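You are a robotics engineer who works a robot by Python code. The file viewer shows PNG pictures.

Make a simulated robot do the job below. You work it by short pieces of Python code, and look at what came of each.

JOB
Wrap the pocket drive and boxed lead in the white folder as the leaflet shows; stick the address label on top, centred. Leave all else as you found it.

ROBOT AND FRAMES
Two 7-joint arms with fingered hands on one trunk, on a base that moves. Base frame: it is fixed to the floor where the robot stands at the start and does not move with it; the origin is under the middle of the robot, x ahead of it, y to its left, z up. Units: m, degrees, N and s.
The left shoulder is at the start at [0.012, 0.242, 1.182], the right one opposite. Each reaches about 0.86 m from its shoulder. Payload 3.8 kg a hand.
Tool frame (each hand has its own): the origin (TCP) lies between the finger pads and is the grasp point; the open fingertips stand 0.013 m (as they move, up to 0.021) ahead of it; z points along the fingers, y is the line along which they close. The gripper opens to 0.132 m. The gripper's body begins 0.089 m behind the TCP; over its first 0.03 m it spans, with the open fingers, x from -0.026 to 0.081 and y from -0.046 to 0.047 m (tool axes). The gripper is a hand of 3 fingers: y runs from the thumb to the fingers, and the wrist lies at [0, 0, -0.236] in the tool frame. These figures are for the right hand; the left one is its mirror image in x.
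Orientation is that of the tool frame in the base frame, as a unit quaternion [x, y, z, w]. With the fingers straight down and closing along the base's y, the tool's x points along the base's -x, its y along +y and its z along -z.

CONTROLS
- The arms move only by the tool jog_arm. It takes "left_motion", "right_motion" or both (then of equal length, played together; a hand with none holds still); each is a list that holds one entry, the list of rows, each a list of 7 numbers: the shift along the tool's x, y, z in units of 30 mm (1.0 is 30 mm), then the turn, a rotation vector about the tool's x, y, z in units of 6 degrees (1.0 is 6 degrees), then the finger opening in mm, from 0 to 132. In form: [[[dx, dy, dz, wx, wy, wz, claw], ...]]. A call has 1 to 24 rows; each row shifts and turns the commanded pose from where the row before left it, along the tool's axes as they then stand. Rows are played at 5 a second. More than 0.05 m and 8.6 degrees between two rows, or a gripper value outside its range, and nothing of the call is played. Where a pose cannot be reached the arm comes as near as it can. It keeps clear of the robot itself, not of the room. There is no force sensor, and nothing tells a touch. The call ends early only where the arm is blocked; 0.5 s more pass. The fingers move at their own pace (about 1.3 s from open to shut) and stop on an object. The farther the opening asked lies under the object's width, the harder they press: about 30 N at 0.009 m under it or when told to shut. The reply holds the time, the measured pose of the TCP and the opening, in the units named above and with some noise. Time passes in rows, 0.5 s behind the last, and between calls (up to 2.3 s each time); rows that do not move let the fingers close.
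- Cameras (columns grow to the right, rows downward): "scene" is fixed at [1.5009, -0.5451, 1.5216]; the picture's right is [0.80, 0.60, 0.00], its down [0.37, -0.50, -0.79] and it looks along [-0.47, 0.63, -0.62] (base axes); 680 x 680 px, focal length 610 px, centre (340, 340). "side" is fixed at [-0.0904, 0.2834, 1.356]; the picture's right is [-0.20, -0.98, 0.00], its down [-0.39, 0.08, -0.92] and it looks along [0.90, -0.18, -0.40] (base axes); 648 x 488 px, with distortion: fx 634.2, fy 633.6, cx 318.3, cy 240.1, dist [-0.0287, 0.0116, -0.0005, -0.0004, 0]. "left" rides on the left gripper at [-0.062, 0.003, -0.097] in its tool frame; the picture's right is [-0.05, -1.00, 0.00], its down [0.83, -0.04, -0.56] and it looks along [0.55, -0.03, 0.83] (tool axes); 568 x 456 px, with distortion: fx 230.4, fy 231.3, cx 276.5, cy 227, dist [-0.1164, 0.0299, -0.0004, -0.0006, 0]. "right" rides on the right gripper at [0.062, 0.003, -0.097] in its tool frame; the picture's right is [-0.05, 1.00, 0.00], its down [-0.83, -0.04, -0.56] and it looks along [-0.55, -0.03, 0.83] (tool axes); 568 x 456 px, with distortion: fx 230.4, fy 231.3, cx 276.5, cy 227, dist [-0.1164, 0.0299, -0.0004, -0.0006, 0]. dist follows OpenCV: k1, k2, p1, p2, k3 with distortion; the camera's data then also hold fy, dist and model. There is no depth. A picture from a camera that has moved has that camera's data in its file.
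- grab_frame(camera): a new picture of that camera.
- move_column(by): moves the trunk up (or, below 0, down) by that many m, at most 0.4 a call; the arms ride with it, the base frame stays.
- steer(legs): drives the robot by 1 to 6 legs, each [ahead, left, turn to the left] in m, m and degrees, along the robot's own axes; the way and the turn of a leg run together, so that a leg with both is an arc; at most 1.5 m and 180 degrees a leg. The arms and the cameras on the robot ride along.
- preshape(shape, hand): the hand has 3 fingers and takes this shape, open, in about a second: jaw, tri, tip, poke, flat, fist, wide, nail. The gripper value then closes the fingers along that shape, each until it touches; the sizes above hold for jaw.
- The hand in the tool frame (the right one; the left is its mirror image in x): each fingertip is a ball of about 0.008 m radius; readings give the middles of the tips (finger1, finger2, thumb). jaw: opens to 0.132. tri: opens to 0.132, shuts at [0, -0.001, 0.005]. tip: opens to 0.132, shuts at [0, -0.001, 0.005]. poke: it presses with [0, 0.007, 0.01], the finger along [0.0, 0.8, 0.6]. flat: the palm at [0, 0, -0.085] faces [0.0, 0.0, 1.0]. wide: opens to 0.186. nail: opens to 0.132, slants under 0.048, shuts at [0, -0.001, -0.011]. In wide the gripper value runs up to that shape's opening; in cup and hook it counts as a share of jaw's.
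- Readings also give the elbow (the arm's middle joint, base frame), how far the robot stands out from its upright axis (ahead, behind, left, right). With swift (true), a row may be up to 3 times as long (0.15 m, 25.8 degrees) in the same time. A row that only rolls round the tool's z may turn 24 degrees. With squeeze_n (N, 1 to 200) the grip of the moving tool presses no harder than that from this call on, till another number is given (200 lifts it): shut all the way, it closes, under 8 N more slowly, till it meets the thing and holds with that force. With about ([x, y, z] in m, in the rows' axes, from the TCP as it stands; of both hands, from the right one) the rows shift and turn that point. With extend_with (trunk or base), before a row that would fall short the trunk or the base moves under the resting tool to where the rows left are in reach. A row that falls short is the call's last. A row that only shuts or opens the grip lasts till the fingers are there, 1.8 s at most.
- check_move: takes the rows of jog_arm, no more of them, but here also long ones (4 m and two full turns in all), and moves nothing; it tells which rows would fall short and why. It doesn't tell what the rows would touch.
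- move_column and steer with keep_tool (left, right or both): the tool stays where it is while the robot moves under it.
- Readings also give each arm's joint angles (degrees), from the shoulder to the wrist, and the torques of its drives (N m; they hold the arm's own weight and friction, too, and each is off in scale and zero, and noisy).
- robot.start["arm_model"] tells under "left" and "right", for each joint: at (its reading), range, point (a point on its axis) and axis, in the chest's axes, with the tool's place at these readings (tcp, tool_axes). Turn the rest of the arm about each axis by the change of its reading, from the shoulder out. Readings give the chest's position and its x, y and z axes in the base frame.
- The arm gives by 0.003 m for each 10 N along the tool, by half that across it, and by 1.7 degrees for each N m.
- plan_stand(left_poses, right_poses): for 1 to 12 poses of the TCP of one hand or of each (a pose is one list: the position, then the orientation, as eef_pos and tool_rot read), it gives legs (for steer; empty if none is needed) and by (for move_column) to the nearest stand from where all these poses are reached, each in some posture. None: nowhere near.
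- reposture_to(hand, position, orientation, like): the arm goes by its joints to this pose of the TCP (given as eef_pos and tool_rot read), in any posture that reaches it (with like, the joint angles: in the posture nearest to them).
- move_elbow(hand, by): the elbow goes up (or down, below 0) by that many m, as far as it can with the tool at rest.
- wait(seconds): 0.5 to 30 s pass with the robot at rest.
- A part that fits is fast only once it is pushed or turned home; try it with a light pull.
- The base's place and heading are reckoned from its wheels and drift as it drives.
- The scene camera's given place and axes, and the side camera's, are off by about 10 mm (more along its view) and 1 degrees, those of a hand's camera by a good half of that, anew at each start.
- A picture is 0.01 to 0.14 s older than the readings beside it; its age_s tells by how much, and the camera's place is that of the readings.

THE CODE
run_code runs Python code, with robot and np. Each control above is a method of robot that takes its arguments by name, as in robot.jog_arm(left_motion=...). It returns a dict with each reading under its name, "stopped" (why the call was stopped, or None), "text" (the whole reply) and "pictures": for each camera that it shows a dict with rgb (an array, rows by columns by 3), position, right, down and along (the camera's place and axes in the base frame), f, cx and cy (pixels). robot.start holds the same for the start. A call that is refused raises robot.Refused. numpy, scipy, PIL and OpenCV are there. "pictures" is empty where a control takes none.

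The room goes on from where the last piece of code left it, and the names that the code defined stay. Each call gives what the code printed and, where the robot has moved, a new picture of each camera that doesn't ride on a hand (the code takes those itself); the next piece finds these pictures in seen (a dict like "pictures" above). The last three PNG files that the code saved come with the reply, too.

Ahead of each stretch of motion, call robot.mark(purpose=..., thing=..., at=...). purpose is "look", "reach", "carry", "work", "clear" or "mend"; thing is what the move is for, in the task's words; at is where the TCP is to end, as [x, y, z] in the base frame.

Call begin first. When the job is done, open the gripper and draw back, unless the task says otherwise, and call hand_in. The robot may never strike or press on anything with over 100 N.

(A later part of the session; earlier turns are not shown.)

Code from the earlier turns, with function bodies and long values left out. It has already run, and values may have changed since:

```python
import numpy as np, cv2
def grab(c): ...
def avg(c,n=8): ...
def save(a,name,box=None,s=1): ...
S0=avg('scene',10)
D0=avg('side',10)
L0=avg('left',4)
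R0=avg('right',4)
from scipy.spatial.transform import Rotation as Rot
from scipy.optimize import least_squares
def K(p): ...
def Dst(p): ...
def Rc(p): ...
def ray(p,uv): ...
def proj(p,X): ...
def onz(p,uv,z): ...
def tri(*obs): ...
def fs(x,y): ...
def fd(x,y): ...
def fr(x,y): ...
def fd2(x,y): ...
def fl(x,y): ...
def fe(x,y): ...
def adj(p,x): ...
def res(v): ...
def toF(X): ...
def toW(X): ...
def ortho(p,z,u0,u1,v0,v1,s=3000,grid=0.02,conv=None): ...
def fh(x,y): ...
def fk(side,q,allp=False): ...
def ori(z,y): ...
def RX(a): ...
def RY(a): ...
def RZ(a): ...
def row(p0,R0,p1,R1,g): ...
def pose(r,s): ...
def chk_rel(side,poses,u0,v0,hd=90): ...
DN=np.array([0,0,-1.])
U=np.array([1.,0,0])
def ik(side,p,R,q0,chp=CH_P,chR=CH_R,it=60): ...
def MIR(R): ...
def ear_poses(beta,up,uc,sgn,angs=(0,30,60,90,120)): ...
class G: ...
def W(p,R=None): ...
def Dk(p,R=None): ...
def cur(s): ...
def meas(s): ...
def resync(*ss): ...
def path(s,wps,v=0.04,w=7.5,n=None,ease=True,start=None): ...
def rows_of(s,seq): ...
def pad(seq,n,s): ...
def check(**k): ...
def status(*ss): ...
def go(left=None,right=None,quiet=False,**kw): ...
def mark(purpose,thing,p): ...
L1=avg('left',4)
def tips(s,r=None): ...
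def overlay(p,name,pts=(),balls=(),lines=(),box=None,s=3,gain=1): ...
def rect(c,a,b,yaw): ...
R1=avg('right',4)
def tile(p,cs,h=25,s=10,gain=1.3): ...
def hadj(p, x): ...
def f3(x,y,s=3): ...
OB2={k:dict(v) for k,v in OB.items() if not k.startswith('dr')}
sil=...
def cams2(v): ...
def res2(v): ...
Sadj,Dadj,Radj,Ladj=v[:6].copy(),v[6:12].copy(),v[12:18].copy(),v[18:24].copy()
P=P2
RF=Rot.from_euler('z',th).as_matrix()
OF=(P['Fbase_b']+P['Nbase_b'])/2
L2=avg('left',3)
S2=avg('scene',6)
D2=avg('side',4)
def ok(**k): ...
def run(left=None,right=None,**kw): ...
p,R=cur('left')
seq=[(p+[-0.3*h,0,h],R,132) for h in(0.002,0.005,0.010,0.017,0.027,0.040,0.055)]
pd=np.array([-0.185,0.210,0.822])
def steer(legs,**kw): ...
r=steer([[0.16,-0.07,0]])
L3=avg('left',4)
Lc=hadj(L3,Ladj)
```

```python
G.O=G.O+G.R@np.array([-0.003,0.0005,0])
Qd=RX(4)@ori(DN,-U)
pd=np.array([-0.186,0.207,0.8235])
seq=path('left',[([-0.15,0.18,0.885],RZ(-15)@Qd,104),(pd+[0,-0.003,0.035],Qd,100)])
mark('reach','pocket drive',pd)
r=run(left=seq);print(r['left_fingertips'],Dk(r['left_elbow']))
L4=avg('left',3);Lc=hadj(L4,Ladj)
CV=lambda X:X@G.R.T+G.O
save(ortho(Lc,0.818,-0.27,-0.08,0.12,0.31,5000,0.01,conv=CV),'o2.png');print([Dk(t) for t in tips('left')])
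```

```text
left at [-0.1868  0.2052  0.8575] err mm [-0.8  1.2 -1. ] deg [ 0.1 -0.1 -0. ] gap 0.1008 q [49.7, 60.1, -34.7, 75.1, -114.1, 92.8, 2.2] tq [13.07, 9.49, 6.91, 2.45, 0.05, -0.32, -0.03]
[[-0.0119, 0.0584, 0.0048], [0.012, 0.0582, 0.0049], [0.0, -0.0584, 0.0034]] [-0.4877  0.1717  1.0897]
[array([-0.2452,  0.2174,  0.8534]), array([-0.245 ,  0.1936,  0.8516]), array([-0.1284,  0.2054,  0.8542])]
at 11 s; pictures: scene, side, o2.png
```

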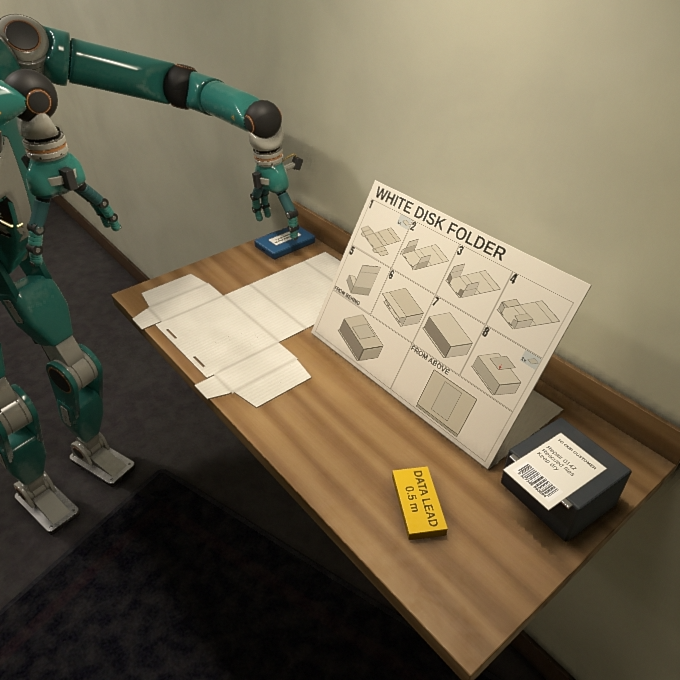

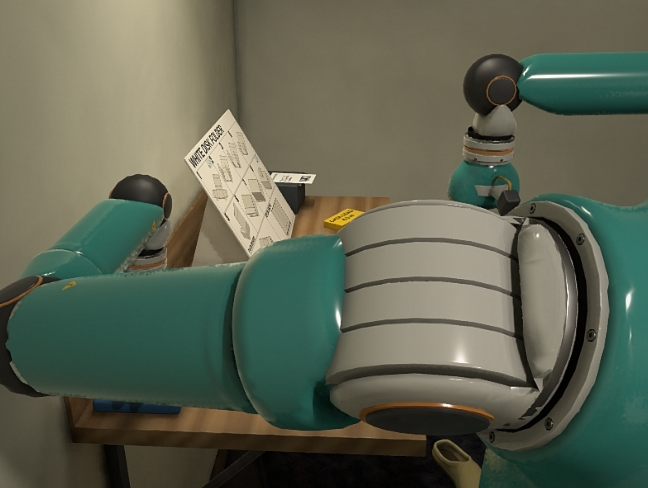

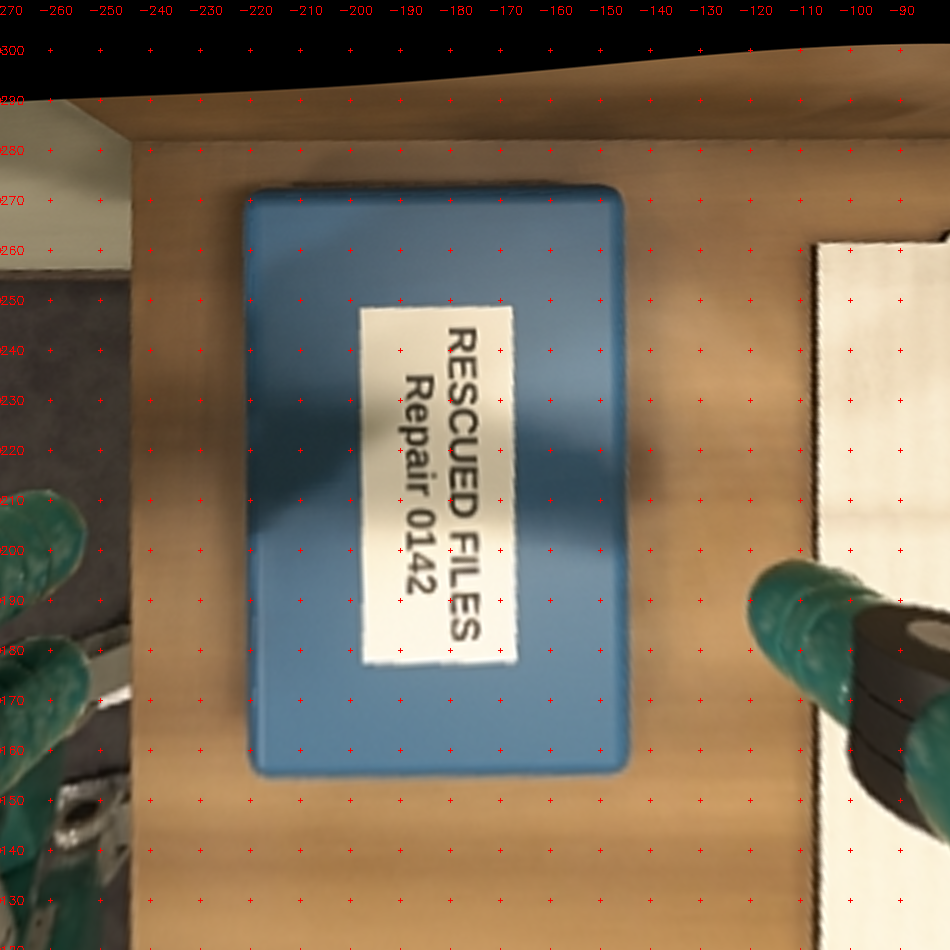

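```python
def fixcam(p,x):   # fixed camera, expressed in the robot's present (drifted) frame
    q=adj(p,x);M=G.R@RF.T;q['position']=M@(q['position']-OF)+G.O
    for k in('right','down','along'): q[k]=M@q[k]
    return q
S4=avg('scene',6)
a=overlay(fixcam(S4,Sadj),None,balls=tips('left'),box=(230,160,330,260),s=8);b=overlay(fixcam(S4,Sadj),None,balls=tips('right'),box=(20,180,130,280),s=8)
save(np.hstack([a,b]),'o1.png')
overlay(hadj(L4,Ladj),'l.png',balls=tips('left'),s=2.5)
p,R=pose(G.last,'left');print(R.T@(L4['position']-p),R.T@Rc(L4))
```

```text
[-0.0604  0.0033 -0.0967] [[-0.0533  0.8308  0.5541]
 [-0.9986 -0.0432 -0.0312]
 [-0.002  -0.5549  0.8319]]
at 11 s; pictures: o1.png, l.png
```

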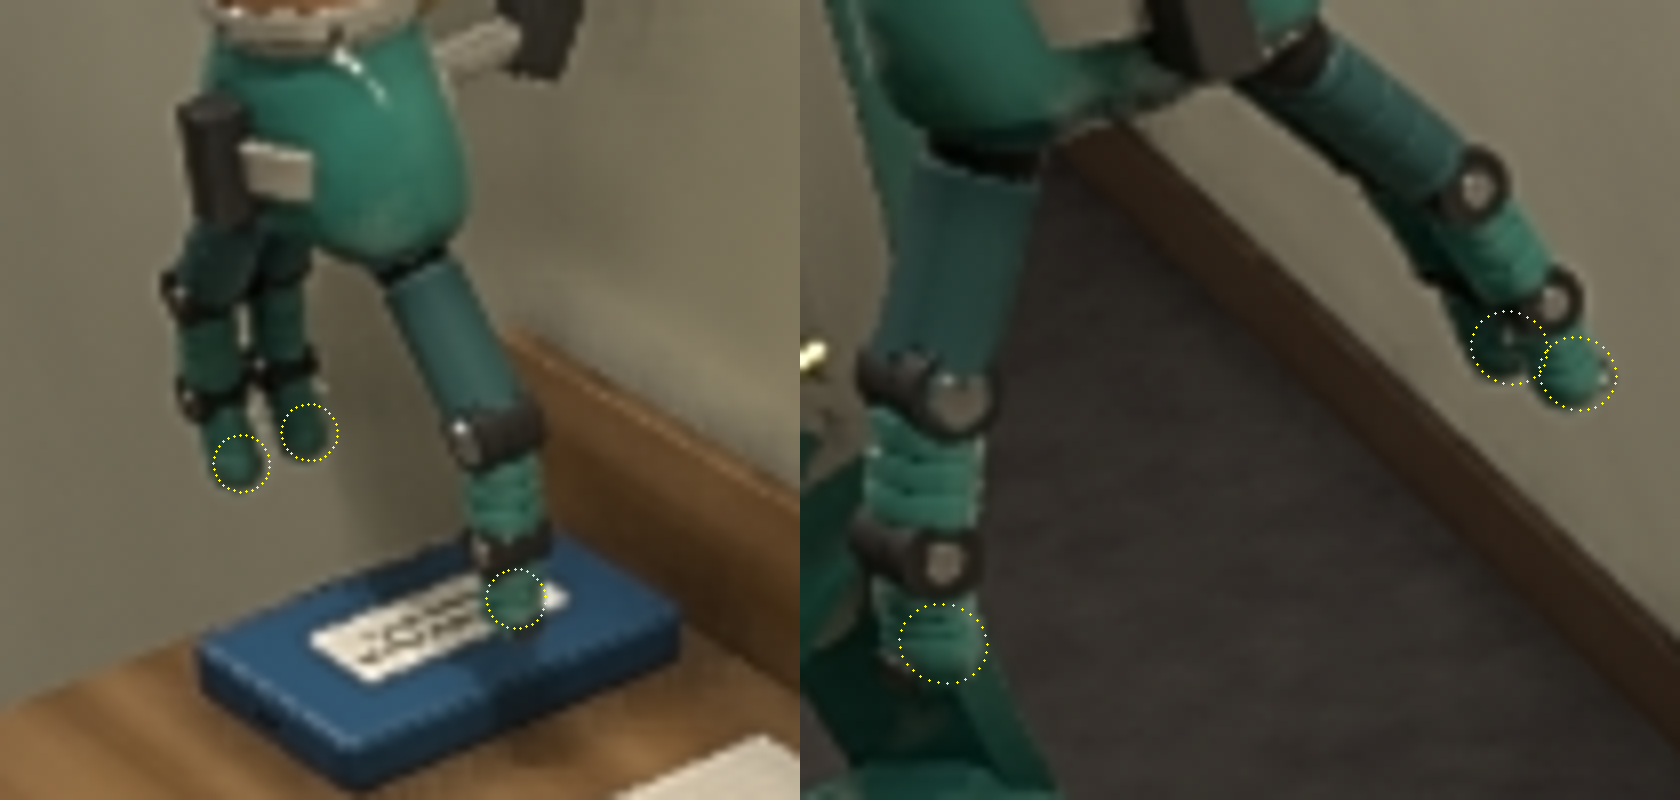

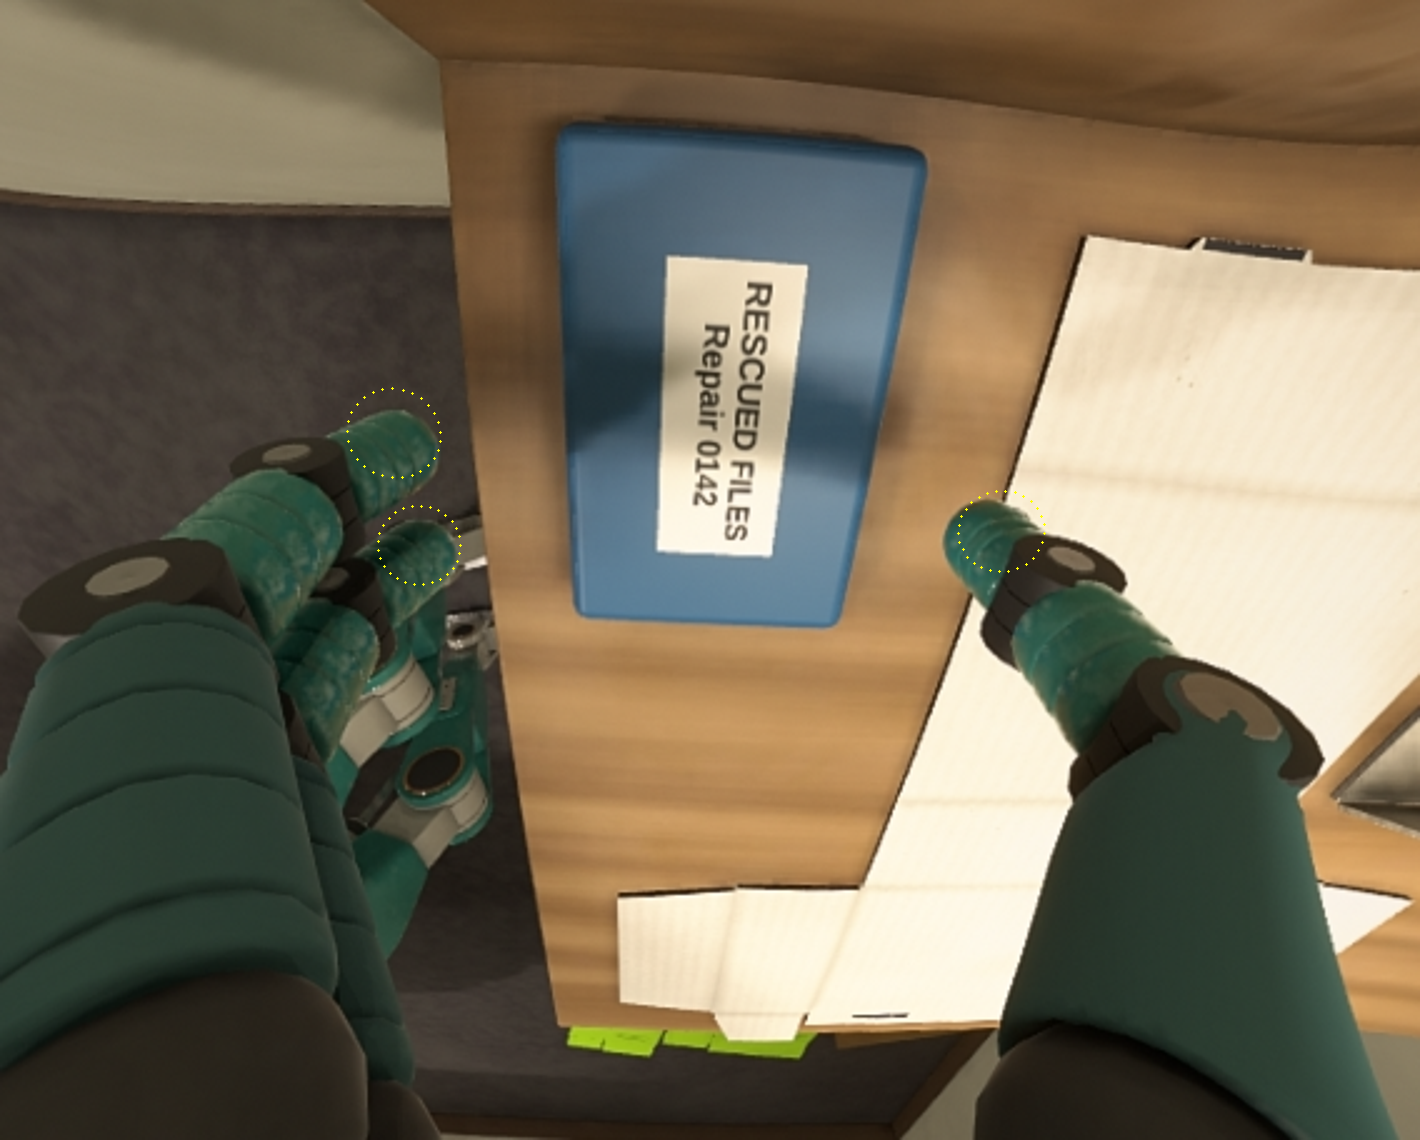

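```python
rs=[robot.grab_frame(camera='left') for i in range(20)]
print(rs[0].keys());print(rs[0]['text'])
pp=np.array([r['pictures']['left']['position'] for r in rs]);print(pp.mean(0),pp.std(0),L4['position'])
aa=np.array([r['pictures']['left']['along'] for r in rs]);print(aa.std(0))
if 'left_eef_pos' in rs[0]:
    e=np.array([r['left_eef_pos'] for r in rs]);print(e.mean(0),e.std(0),G.last['left_eef_pos'],G.cmd['left'][0])
```

```text
dict_keys(['stopped', 'text', 'taken', 'pictures'])
taken
[0.6806 0.4227 0.9583] [0. 0. 0.] [0.6806 0.4227 0.9583]
[0. 0. 0.]
at 11 s; pictures: none, as the robot has not moved
```

```python
def mount(p,pos,quat):
    R=Rot.from_quat(quat).as_matrix();return R.T@(p['position']-np.array(pos)),R.T@Rc(p)
print(mount(L0,robot.start['left_eef_pos'],robot.start['left_tool_rot']))
print(mount(R0,robot.start['right_eef_pos'],robot.start['right_tool_rot']))
print(mount(L1,[0.643, 0.3108, 0.8767],[0.141, 0.988, -0.011, 0.068]))
print(mount(L2,[0.6554, 0.3137, 0.8318],[0.153, 0.986, -0.007, 0.064]))
print(mount(R1,[0.4395, 0.0032, 0.9951],[0.001, 1.0, 0.0, 0.0]))
p,R=G.cmd['left'];print(R.T@(L4['position']-p),R.T@Rc(L4))
print(R0['position'],R1['position'],R0['along'],R1['along'])
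```

```text
(array([-0.0625,  0.0025, -0.0979]), array([[-0.0503,  0.8307,  0.5544],
       [-0.9987, -0.0425, -0.027 ],
       [ 0.0012, -0.5551,  0.8318]]))
(array([ 0.0618,  0.0038, -0.0968]), array([[-0.0502, -0.8311, -0.5538],
       [ 0.9987, -0.0417, -0.0279],
       [ 0.0001, -0.5545,  0.8322]]))
(array([-0.0638,  0.0022, -0.0969]), array([[-0.0491,  0.8305,  0.5549],
       [-0.9988, -0.041 , -0.0271],
       [ 0.0003, -0.5555,  0.8315]]))
(array([-0.063 ,  0.0038, -0.097 ]), array([[-0.0525,  0.8297,  0.5558],
       [-0.9986, -0.0436, -0.0293],
       [-0.0001, -0.5566,  0.8308]]))
(array([ 0.0618,  0.0038, -0.0968]), array([[-0.0499, -0.8309, -0.5542],
       [ 0.9988, -0.0413, -0.028 ],
       [ 0.0003, -0.5549,  0.8319]]))
[-0.0613  0.0043 -0.0958] [[-0.0529  0.8318  0.5526]
 [-0.9986 -0.0417 -0.033 ]
 [-0.0044 -0.5536  0.8328]]
[0.3777 0.007  1.0918] [0.3777 0.0071 1.0919] [ 0.5537 -0.029  -0.8321] [ 0.5541 -0.0291 -0.8319]
at 11 s; pictures: none, as the robot has not moved
```

```python
MR=Rot.from_matrix(np.array([[-0.0502,-0.8311,-0.5538],[0.9987,-0.0417,-0.0279],[0.0001,-0.5545,0.8322]])).as_matrix()
ML=Rot.from_matrix(np.array([[-0.0502,0.8311,0.5538],[-0.9987,-0.0417,-0.0279],[-0.0001,-0.5545,0.8322]])).as_matrix()
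MNT={'left':(np.array([-0.062,0.0033,-0.097]),ML),'right':(np.array([0.062,0.0033,-0.097]),MR)}
def toolpose(s,p):
    t,M=MNT[s];R=Rc(p)@M.T;return np.array(p['position'])-R@t,R
def tipsp(s,p,ft=None):
    q,R=toolpose(s,p);return q+np.array(G.last[s+'_fingertips'] if ft is None else ft)@R.T
TL=tipsp('left',L1,robot.start['left_fingertips']);TR=tipsp('right',R1,robot.start['right_fingertips'])
for i in range(3):
    sil[i]=(sil[i][0],TL[i])+sil[i][2:];sil[3+i]=(sil[3+i][0],TR[i])+sil[3+i][2:]
known=[('S',TR[2],(18.3,215.8),1.2),('S',TR[1],(91,188.7),.6),('S',TL[2],(219.7,234.2),.5),('S',TL[0],(281,215.3),.5),('D',TR[2],(542.7,335.2),.7),('D',TR[0],(416.7,356.8),.7)]
f25=lambda x,y:f3(x,y,2.5)
for k,q in dict(Nbase_b=(1011,606),Nwall_b=(979,727),Ntop_b=(973,812),Near_b=(1408,611),Near_t=(1352,692)).items(): OB2[k]['L3']=f25(*q)
for k,q in dict(Nend=(1087,237),Nbase_b=(861,888),Nwall_b=(737,887),Ntop_b=(619,898),Ntop_f=(621,1001),Ftop_b=(1412,902)).items(): OB2[k]['L4']=f25(*q)
for k,q in dict(Nwall_b=(1333,366),Ntop_b=(1272,573)).items(): OB2[k]['L2']=f25(*q)
OB2['e1']={'L3':f25(372,771),'L4':f25(808,265),'L2':f25(193,415)};OB2['e2']={'L3':f25(541,778),'L4':f25(771,557),'L2':f25(522,403)};OB2['e3']={'L3':f25(549,830),'L4':f25(657,551),'L2':f25(538,548)};OB2['e4']={'L3':f25(390,825),'L4':f25(667,255)}
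names2=list(OB2)
def drift(p,d,c=np.array([0.16,-0.07,0])):
    q=dict(p);M=Rot.from_euler('z',d[2]).as_matrix();q['position']=M@(np.array(p['position'])-c)+c+[d[0],d[1],0]
    for k in('right','down','along'): q[k]=M@np.array(p[k])
    return q
def res3(v):
    d=v[:3];w=v[3:]
    global cams2
    cams2=lambda v_:{'S':adj(S0,v_[:6]),'D':adj(D0,v_[6:12]),'R':hadj(R0,v_[12:18]),'R1':hadj(R1,v_[12:18]),'L':hadj(L1,v_[18:24]),'L2':hadj(L2,v_[18:24]),'L3':drift(hadj(L3,v_[18:24]),d),'L4':drift(hadj(L4,v_[18:24]),d)}
    return np.r_[res2(w),d/[0.005,0.005,0.01]]
X0=np.array([P[k] if k in P else toW([-0.19,0.22,0.819]) for k in names2])
sol=least_squares(res3,np.r_[0,0,0,Sadj,Dadj,Radj,Ladj,0.8014,.0075,.0085,X0.ravel()],x_scale=0.01,loss='soft_l1',f_scale=1.5);d=sol.x[:3];v=sol.x[3:]
print(d,v[:24].reshape(4,6),v[24:27],np.sqrt(np.mean(sol.fun**2)),np.abs(sol.fun).max())
P2=dict(zip(names2,v[27:].reshape(-1,3)))
for k in names2: print(k,toF(P2[k]))
```

```text
[ 0.0011  0.0008 -0.0019] [[-0.0027  0.0021  0.001  -0.0166 -0.0119 -0.0168]
 [-0.0016  0.0054 -0.0037 -0.0064 -0.012  -0.0054]
 [ 0.0021 -0.      0.0082 -0.0091  0.0011  0.0173]
 [-0.0018  0.0042  0.0072  0.0057  0.0005 -0.0144]] [0.8022 0.0075 0.0093] 0.7353653066523298 3.509762889581367
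Ntop_f [-0.2108 -0.1254  0.8021]
Ntop_b [-0.2105 -0.0123  0.802 ]
Nwall_b [-0.1562 -0.001   0.8021]
Nbase_b [-0.0969  0.0002  0.8022]
Near_t [-0.1424 -0.1783  0.8022]
Near_b [-0.1001 -0.1781  0.8021]
Nbase_f [-0.0963 -0.1522  0.8022]
Fbase_f [ 0.0966 -0.1525  0.8021]
Fear_b [ 0.1007 -0.1787  0.8022]
Fear_t [ 0.1436 -0.1785  0.8022]
Ftop_f [ 0.2118 -0.1264  0.8023]
Ftop_b [ 0.2114 -0.013   0.8023]
Fwall_b [ 0.1571 -0.002   0.802 ]
Fbase_b [ 0.0993 -0.0017  0.8021]
Nend [-0.0962  0.2653  0.8023]
desk_nf [-0.2512 -0.174   0.7996]
desk_ff [ 0.7139 -0.1779  0.7996]
lf_tl [0.115  0.2123 1.0651]
lf_tr [0.5372 0.2131 1.0658]
lf_bl [0.1189 0.0607 0.8041]
lead1 [ 0.4552 -0.0523  0.8143]
lead2 [ 0.4822 -0.0086  0.814 ]
lead3 [ 0.5733 -0.0639  0.8153]
lead4 [ 0.5458 -0.1099  0.8164]
lab1 [0.582  0.0242 0.8753]
lab2 [0.658  0.0175 0.8761]
lab3 [0.6686 0.1316 0.8758]
dl1 [-0.1697  0.1803  0.8191]
dl2 [-0.1733  0.1097  0.8192]
dl3 [-0.2042  0.1103  0.8192]
dl4 [-0.2001  0.1817  0.8194]
e1 [-0.1679  0.2519  0.821 ]
e2 [-0.1671  0.1821  0.8209]
e3 [-0.1971  0.1821  0.8213]
e4 [-0.1974  0.2517  0.823 ]
at 11 s; pictures: none, as the robot has not moved
```

```python
Sadj,Dadj,Radj,Ladj=v[:6].copy(),v[6:12].copy(),v[12:18].copy(),v[18:24].copy()
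P=P2
dd=(P['Fbase_f']-P['Nbase_f'])+(P['Fbase_b']-P['Nbase_b'])+(P['Ftop_f']-P['Ntop_f'])+(P['Ftop_b']-P['Ntop_b'])
th=np.arctan2(dd[1],dd[0]);RF=Rot.from_euler('z',th).as_matrix();OF=(P['Fbase_b']+P['Nbase_b'])/2;OF[2]=0
Sc=adj(S0,Sadj);Dc=adj(D0,Dadj)
M=Rot.from_euler('z',-d[2]).as_matrix();cc=np.array([0.16,-0.07,0])
G.R=M@RF;G.O=M@(OF-cc-[d[0],d[1],0])+cc
ce=toF(np.mean([P['e%d'%i] for i in(1,2,3,4)],0));print(ce)
Qd=RZ(0.4)@RX(4)@ori(DN,-U)
pd=np.array([ce[0],0.206,0.8165])
mark('reach','pocket drive',pd)
seq=path('left',[(pd,Qd,98)],v=0.016);seq+=[(pd,Qd,60)]
r=run(left=seq,squeeze_n=20);print(r['left_fingertips'],[Dk(t) for t in tips('left')])
```

```text
[-0.1843  0.2171  0.8216]
left at [-0.1848  0.2061  0.8162] err mm [-0.5  0.1 -0.3] deg [ 0.2 -0.1  0.1] gap 0.0717 q [48.8, 56.8, -36.7, 70.1, -116.2, 88.2, 0.7] tq [14.42, 8.46, 6.53, 1.63, -0.04, -0.29, -0.13]
[[-0.0129, 0.0418, 0.0054], [0.0116, 0.0417, 0.0045], [0.0003, -0.0474, 0.0038]] [array([-0.2267,  0.2189,  0.8117]), array([-0.2264,  0.1944,  0.8108]), array([-0.1374,  0.2065,  0.8124])]
at 14 s; pictures: scene, side
```

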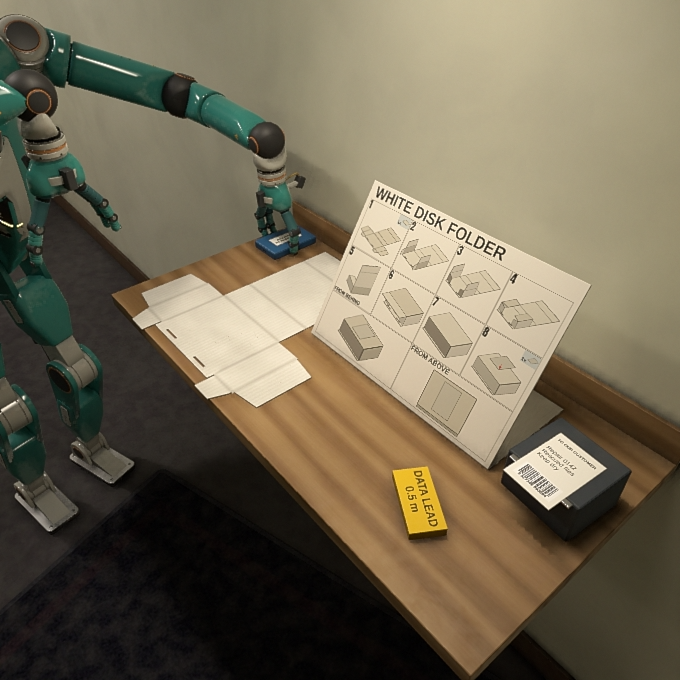

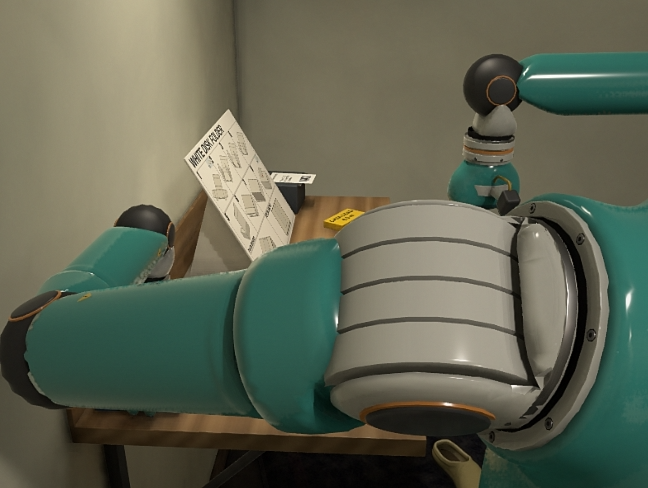

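```python
def base_desk():
    x,y,h=G.last['robot x, y, heading'];p=Dk([x,y,0]);return p[0],p[1],h-np.degrees(np.arctan2(G.R[1,0],G.R[0,0]))
def carried(p,R,stand):   # pose to take now, so that it is (p,R) once the base is at stand
    u,v_,h=base_desk();M=RZ(h-stand[2]);return M@(np.array(p,float)-[stand[0],stand[1],0])+[u,v_,0],M@R
def leg_to(stand):
    u,v_,h=base_desk();d=RZ(-h)@[stand[0]-u,stand[1]-v_,0];t=np.radians(stand[2]-h)
    if abs(t)<1e-3: return [float(d[0]),float(d[1]),float(np.degrees(t))]
    a=np.linalg.solve(np.array([[np.sin(t),-(1-np.cos(t))],[1-np.cos(t),np.sin(t)]])/t,d[:2]);return [float(a[0]),float(a[1]),float(np.degrees(t))]
A=(-0.02,-0.535,90)
print(base_desk(),leg_to(A))
QdH=Qd.copy()
p,R=cur('left')
pl,Ql=carried([-0.03,-0.08,0.89],RX(4)@ori(DN,-U),A)
sl=path('left',[(p+[0,-0.008,0.04],R,60),(pl,Ql,60)])
Qlead=RZ(-31.5)@ori(DN,-U)
pr,Qr=carried([0.49,-0.08,0.93],Qlead,A)
sr=path('right',[(pr,Qr,132)],n=None)
print(len(sl),len(sr),pl,pr)
n=max(len(sl),len(sr));sl=path('left',[(p+[0,-0.008,0.04],R,60),(pl,Ql,60)],n=n);sr=path('right',[(pr,Qr,132)],n=n)
mark('carry','pocket drive',[-0.017,-0.077,0.819])
r=run(left=sl,right=sr)
L5=avg('left',2);save(L5['rgb'],'l.png',s=1.5)
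```

```text
(np.float64(-0.5705210977855656), np.float64(-0.344823002228806), np.float64(14.41864459331893)) [0.20134351297929567, -0.593708905057023, 75.58135540668107]
15 16 [-0.1323 -0.2218  0.89  ] [-0.0029 -0.7255  0.93  ]
left 16 left hand would fall short: row 14, 15, 16 (row 14: the arm would meet the other arm; short by 0.027 m and 3.0 degrees; the last pose is in reach with the trunk moved by -0.2 m; with extend_with the robot looks for a place from which the rows are in reach)
Traceback (most recent call last):
  File "code24", line 22, in <module>
    r=run(left=sl,right=sr)
  File "code16", line 12, in run
    if not ok(left=left,right=right): raise RuntimeError('not in reach, nothing moved')
                                      ^^^^^^^^^^^^^^^^^^^^^^^^^^^^^^^^^^^^^^^^^^^^^^^^^
RuntimeError: not in reach, nothing moved
at 14 s; pictures: scene, side
```

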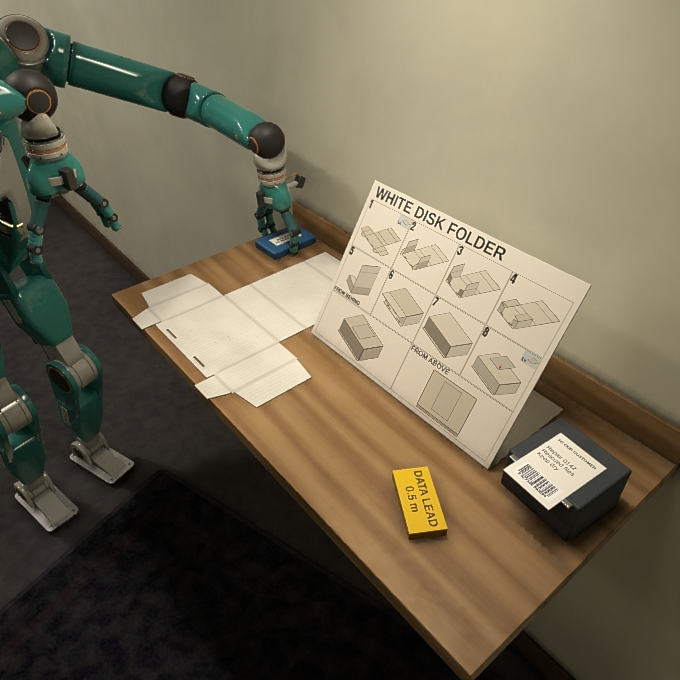

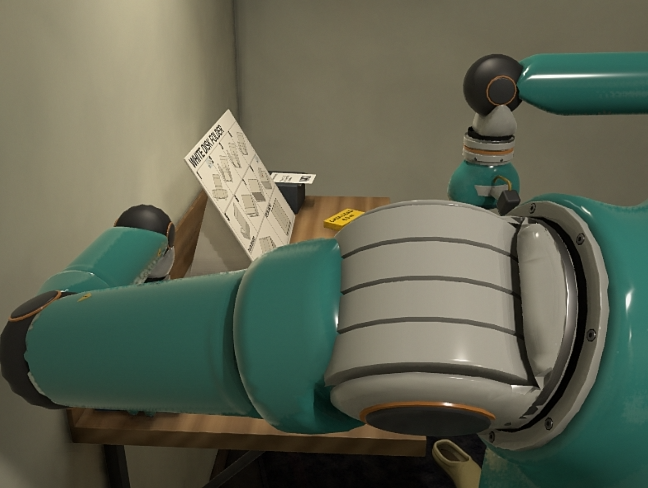

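```python
def ok(**k):
    k={s:q for s,q in k.items() if q};n=max(len(q) for q in k.values());k={s:pad(q,n,s) for s,q in k.items()}
    idx=[int(round(i)) for i in np.linspace(0,n-1,min(n,24))]
    t=robot.check_move(**{s+'_motion':[rows_of(s,[q[i] for i in idx])] for s,q in k.items()})['text']
    if 'fall short' in t:
        print(n,[l for l in t.split('\n') if 'fingertips at' not in l]);return False
    return True
mark('carry','pocket drive',[-0.017,-0.077,0.819])
r=run(left=sl,right=sr)
L5=avg('left',2);save(L5['rgb'],'l.png',s=1.5)
```

```text
left at [-0.1335 -0.2198  0.8889] err mm [-1.2  2.1 -1.1] deg [-0.3 -0.1  0.1] gap 0.0709 q [72.4, 25.4, -57.5, 89.6, -115.0, 98.4, -18.8] tq [16.19, 2.77, 7.89, 2.82, -0.05, -0.35, -0.04]
right at [-0.003  -0.7272  0.9299] err mm [-0.2 -1.7 -0.1] deg [ 0.3 -0.1 -0.1] gap 0.132 q [73.0, 86.3, -76.7, 79.5, 100.8, -76.6, -49.8] tq [12.2, 8.78, 4.56, -0.51, 0.24, -0.01, 0.13]
at 17 s; pictures: scene, side, l.png
```

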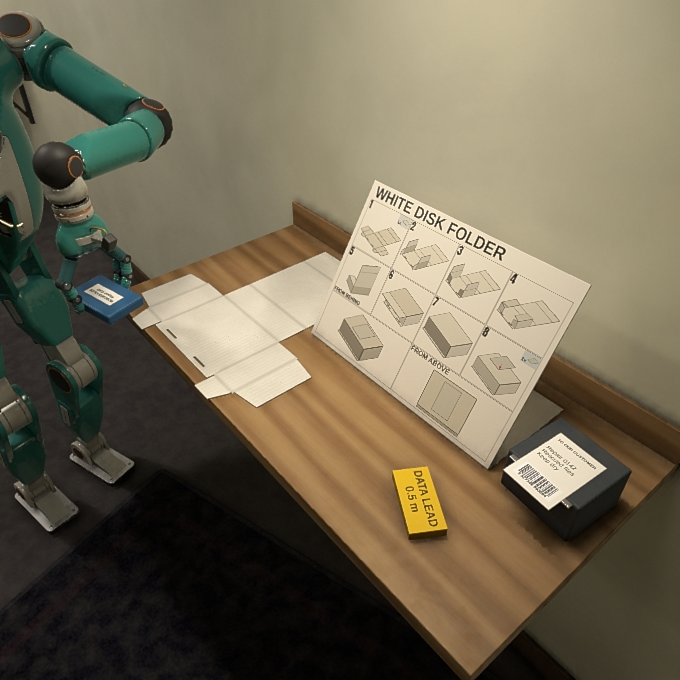

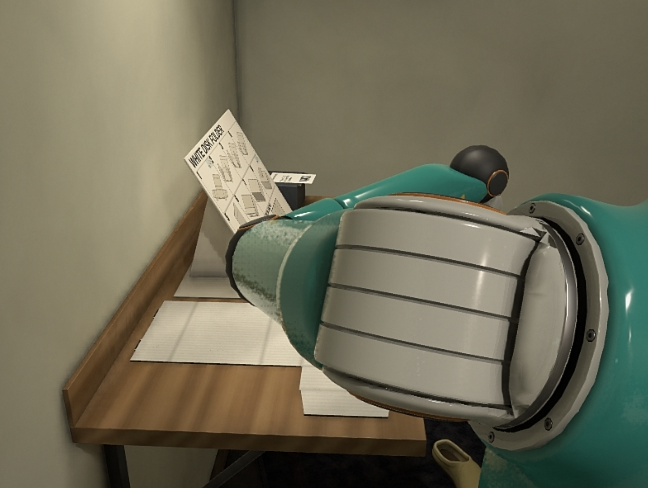

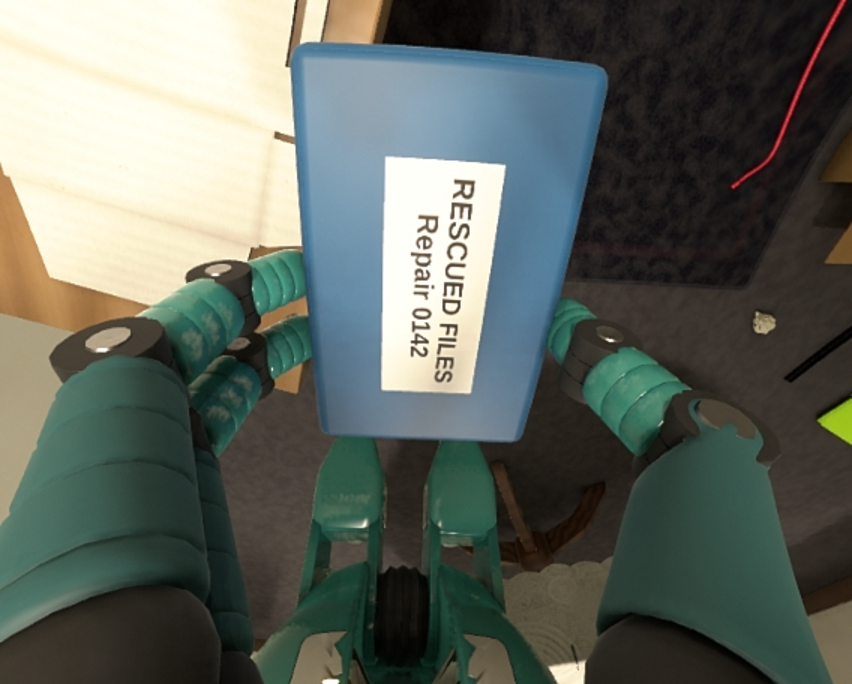

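```python
Lc=hadj(L5,Ladj)
lit=[Dk(onz(Lc,(x/1.5,y/1.5),0.0)) for x,y in[(763,323),(790,378),(822,420),(733,187)]];print(np.array(lit))
u,v_,h=base_desk();leg=leg_to(A);pts=[];q=np.array([u,v_,0.])
for i in range(50):
    q=q+RZ(h+leg[2]*(i+.5)/50)@[leg[0]/50,leg[1]/50,0];pts.append(q)
pts=np.array(pts);print(pts[::10],pts[-1])
dm=min(np.linalg.norm(pts-l,axis=1).min() for l in lit);print(dm,np.linalg.norm(pts-[-0.251,-0.174,0],axis=1).min())
if dm>0.36:
    mark('carry','pocket drive',[-0.017,-0.077,0.819])
    r=steer([leg]);print(base_desk());status()
```

```text
[[-0.1602 -1.519  -0.    ]
 [-0.3087 -1.8322  0.    ]
 [-0.4327 -2.1713  0.    ]
 [ 0.147  -1.0801  0.    ]]
[[-0.5635 -0.3552  0.    ]
 [-0.4795 -0.4478  0.    ]
 [-0.3743 -0.5153  0.    ]
 [-0.255  -0.553   0.    ]
 [-0.1301 -0.5583  0.    ]] [-0.02  -0.535  0.   ]
0.5700635071736921 0.35661309013858083
None [0.6431, -0.3923, 74.6] [0.537, 0.28, 0.349, 0.595]
(np.float64(-0.025248207949346384), np.float64(-0.5389242016317422), np.float64(89.11864459331892))
left at [-0.0292 -0.0819  0.888 ] err mm [0. 0. 0.] deg [0. 0. 0.] gap 0.0709 q [72.6, 25.2, -57.6, 89.2, -114.8, 98.7, -18.8] tq [16.43, 2.39, 7.51, 2.0, -0.01, -0.3, -0.11]
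right at [ 0.4928 -0.0906  0.9296] err mm [0. 0. 0.] deg [0. 0. 0.] gap 0.132 q [73.0, 86.3, -76.7, 79.5, 100.8, -76.6, -49.8] tq [11.48, 8.82, 4.38, -0.59, 0.24, 0.04, 0.04]
at 23 s; pictures: scene, side
```

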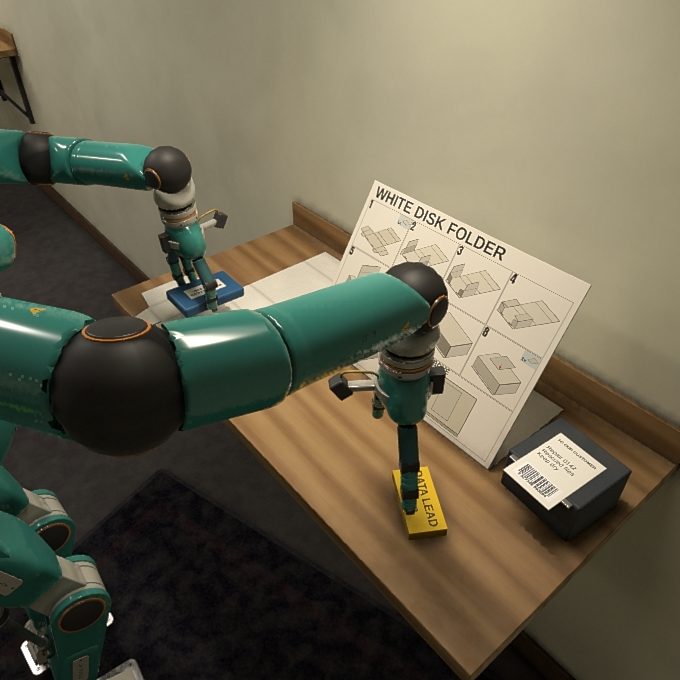

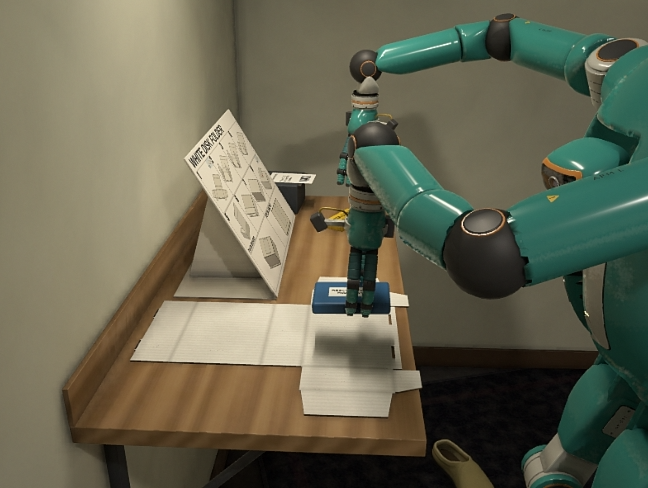

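```python
L6=avg('left',3);R6=avg('right',3)
save(L6['rgb'],'l.png',s=2.5);save(R6['rgb'],'r.png',s=2.5)
save(np.hstack([ortho(hadj(L6,Ladj),0.802,-0.27,0.23,-0.2,0.05,2200,0.02,conv=CV),ortho(hadj(R6,Radj),0.8148,0.42,0.62,-0.15,0.0,3667,0.01,conv=CV)[:550]]),'o1.png')
```

```text
at 23 s; pictures: l.png, r.png, o1.png
```

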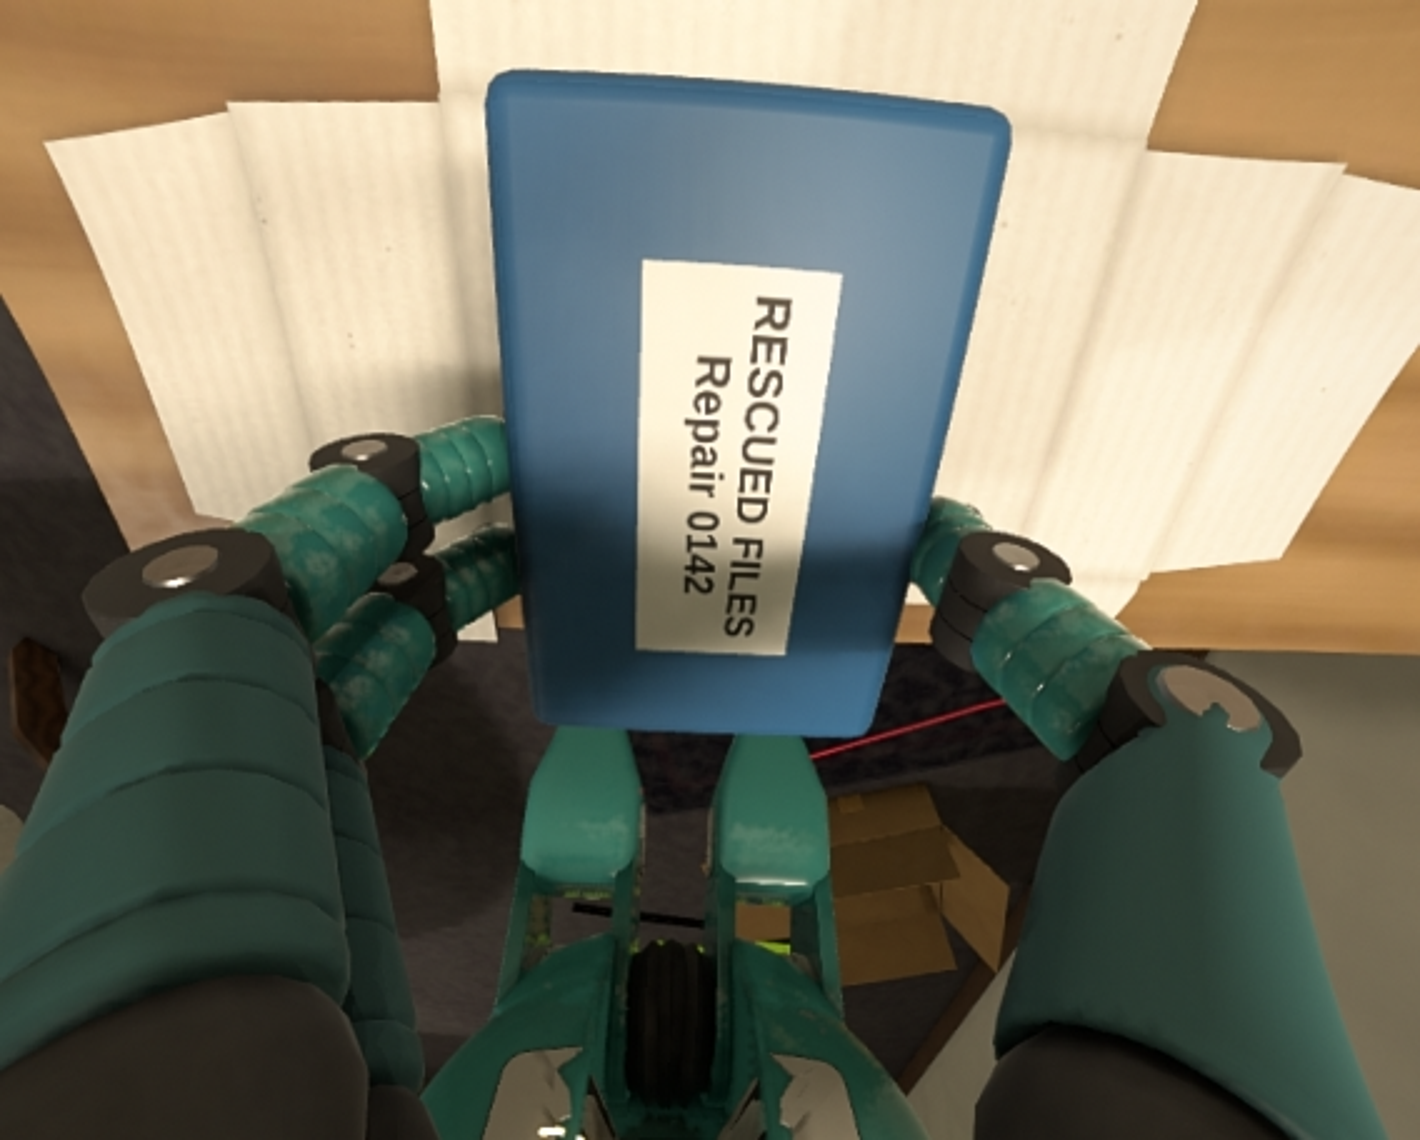

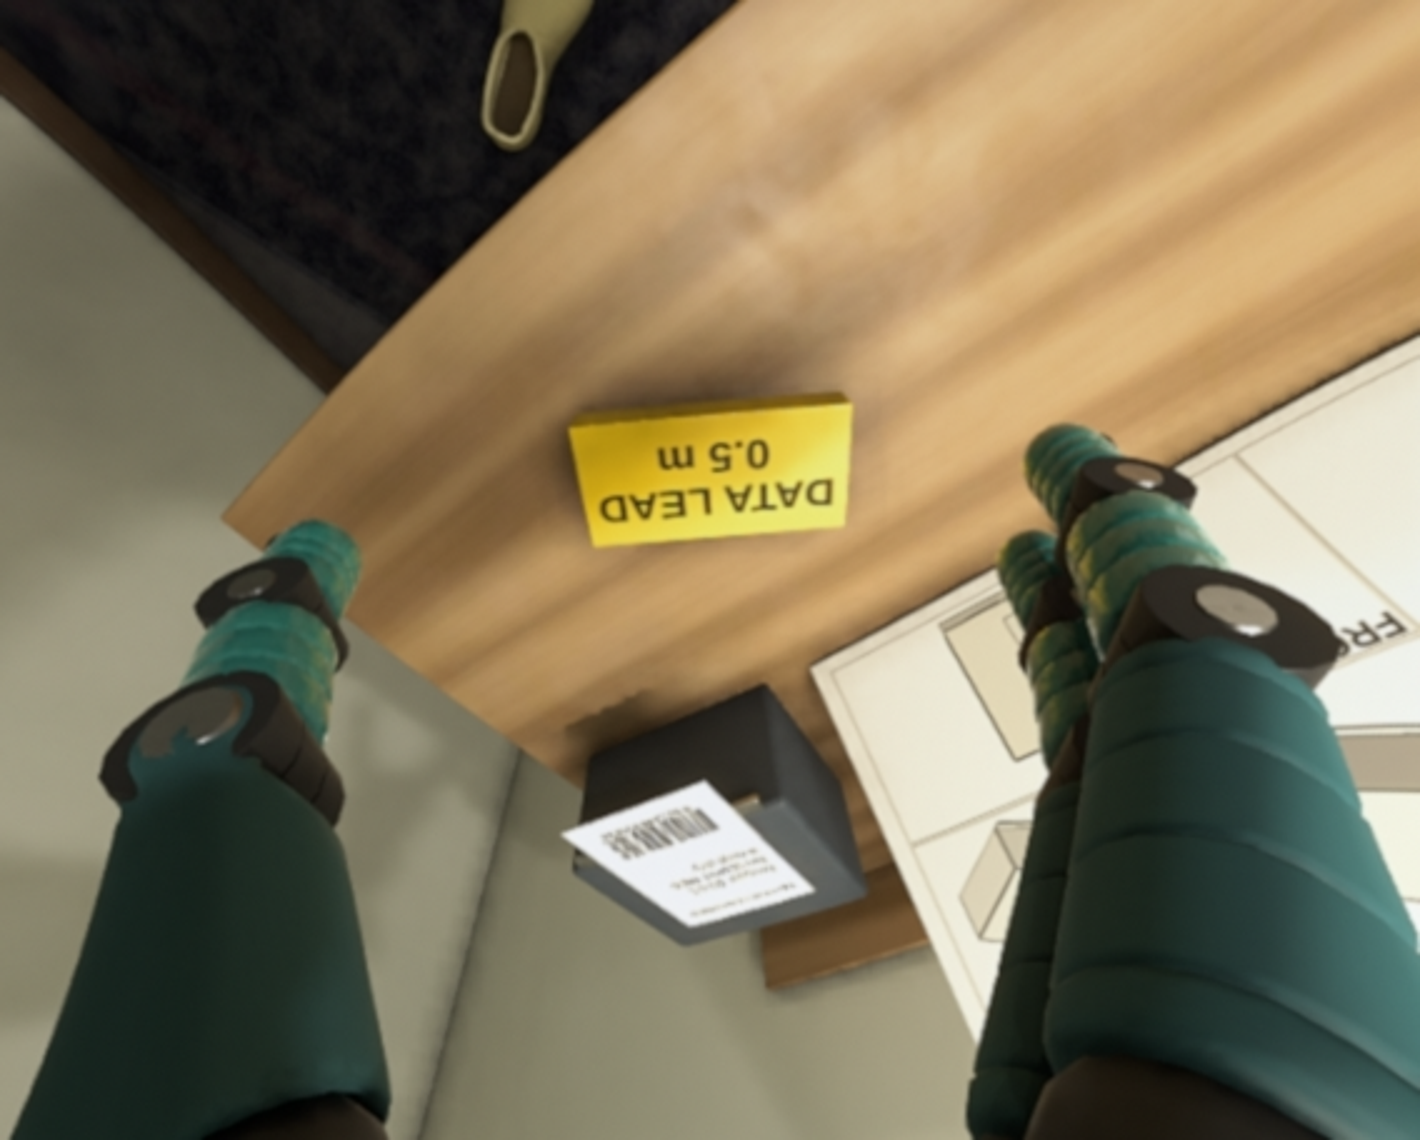

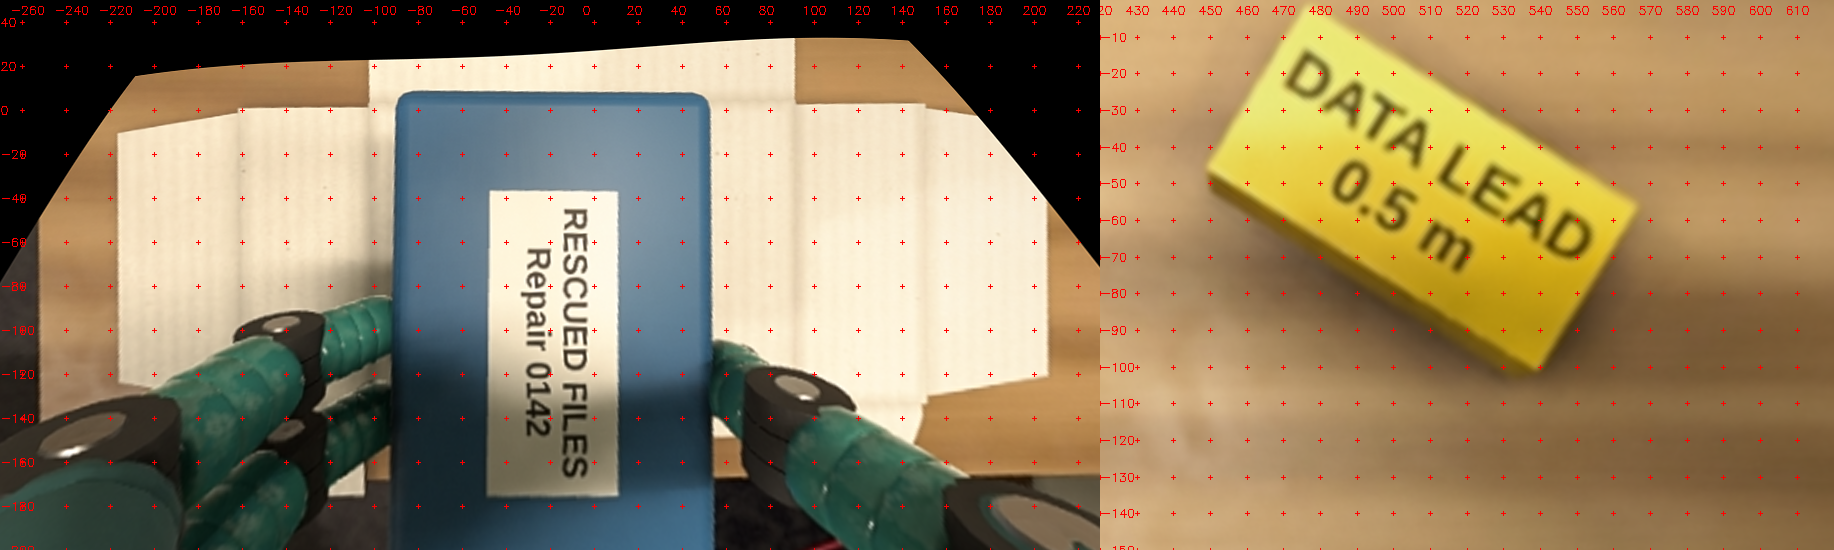

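```python
PD={k:toF(x) for k,x in P.items()}
def refit(obs,apply=True):
    def f(x):
        M=RZ(x[2])@G.R;O=G.O+G.R@[x[0],x[1],0]
        return np.concatenate([proj(c,M@X+O)[0]-uv for c,X,uv in obs])
    s=least_squares(f,[0,0,0],x_scale=[.001,.001,.1],loss='soft_l1');print('drift',s.x,'rms px',np.sqrt(np.mean(s.fun**2)),np.round(s.fun,1))
    if apply: G.O=G.O+G.R@[s.x[0],s.x[1],0];G.R=RZ(s.x[2])@G.R
Lc=hadj(L6,Ladj);Rk=hadj(R6,Radj)
obs=[(Lc,PD[k],f25(*q)) for k,q in dict(Ntop_b=(44,142),Nwall_b=(227,102),Nbase_b=(438,102),Fbase_b=(1148,150),Fwall_b=(1347,164),Ftop_f=(1281,558),Near_b=(497,641)).items()]
obs+=[(Rk,PD[k],f25(*q)) for k,q in dict(lead1=(853,402),lead2=(845,526),lead3=(594,547),lead4=(568,427),lab1=(705,781),lab2=(561,834),lab3=(690,927),desk_ff=(221,517)).items()]
refit(obs)
def pnp(c,obj,uvs,p0,R0,conv=True):
    def f(x): return (proj(c,(np.array(obj)@(Rot.from_rotvec(x[3:]).as_matrix()@R0).T+x[:3])@G.R.T+G.O)-np.array(uvs)).ravel()
    s=least_squares(f,np.r_[p0,0,0,0],x_scale=0.01);return s.x[:3],Rot.from_rotvec(s.x[3:]).as_matrix()@R0,np.sqrt(np.mean(s.fun**2))
pp,RR,e=pnp(Lc,[[-.0154,.0355,0],[.0154,.0355,0],[.0154,-.0355,0],[-.0154,-.0355,0]],[f25(*q) for q in[(643,259),(843,273),(786,655),(635,650)]],[-0.03,-0.07,0.89],np.eye(3))
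tp,tR=Dk(*toolpose('left',L6));print(pp,np.degrees(Rot.from_matrix(RR).as_rotvec()),e,tp,pp-tp,np.degrees(Rot.from_matrix(tR@QdH.T).as_rotvec()))
print([Dk(onz(Rk,f25(*q),0.815)) for q in[(853,402),(845,526),(594,547),(568,427)]])
```

```text
drift [-0.0053  0.0026  0.3385] rms px 1.0559966483327057 [-0.3  0.8 -1.6 -0.2 -1.  -2.5  0.5  0.3  0.   0.3 -0.4  0.7 -0.3  0.6 -0.3  1.3  0.  -0.6 -0.5  0.9 -1.5  1.1 -0.5 -0.4  0.4  0.1  0.8 -0.9 -2.6  2.5]
[-0.0202 -0.0732  0.8901] [-2.5707  1.3691 -0.7794] 0.10201833550214844 [-0.0237 -0.0844  0.8884] [0.0035 0.0112 0.0017] [-0.1868  0.1569 -1.4926]
[array([ 0.4534, -0.0513,  0.815 ]), array([ 0.4813, -0.0063,  0.815 ]), array([ 0.5713, -0.0617,  0.815 ]), array([ 0.5437, -0.107 ,  0.815 ])]
at 23 s; pictures: none, as the robot has not moved
```

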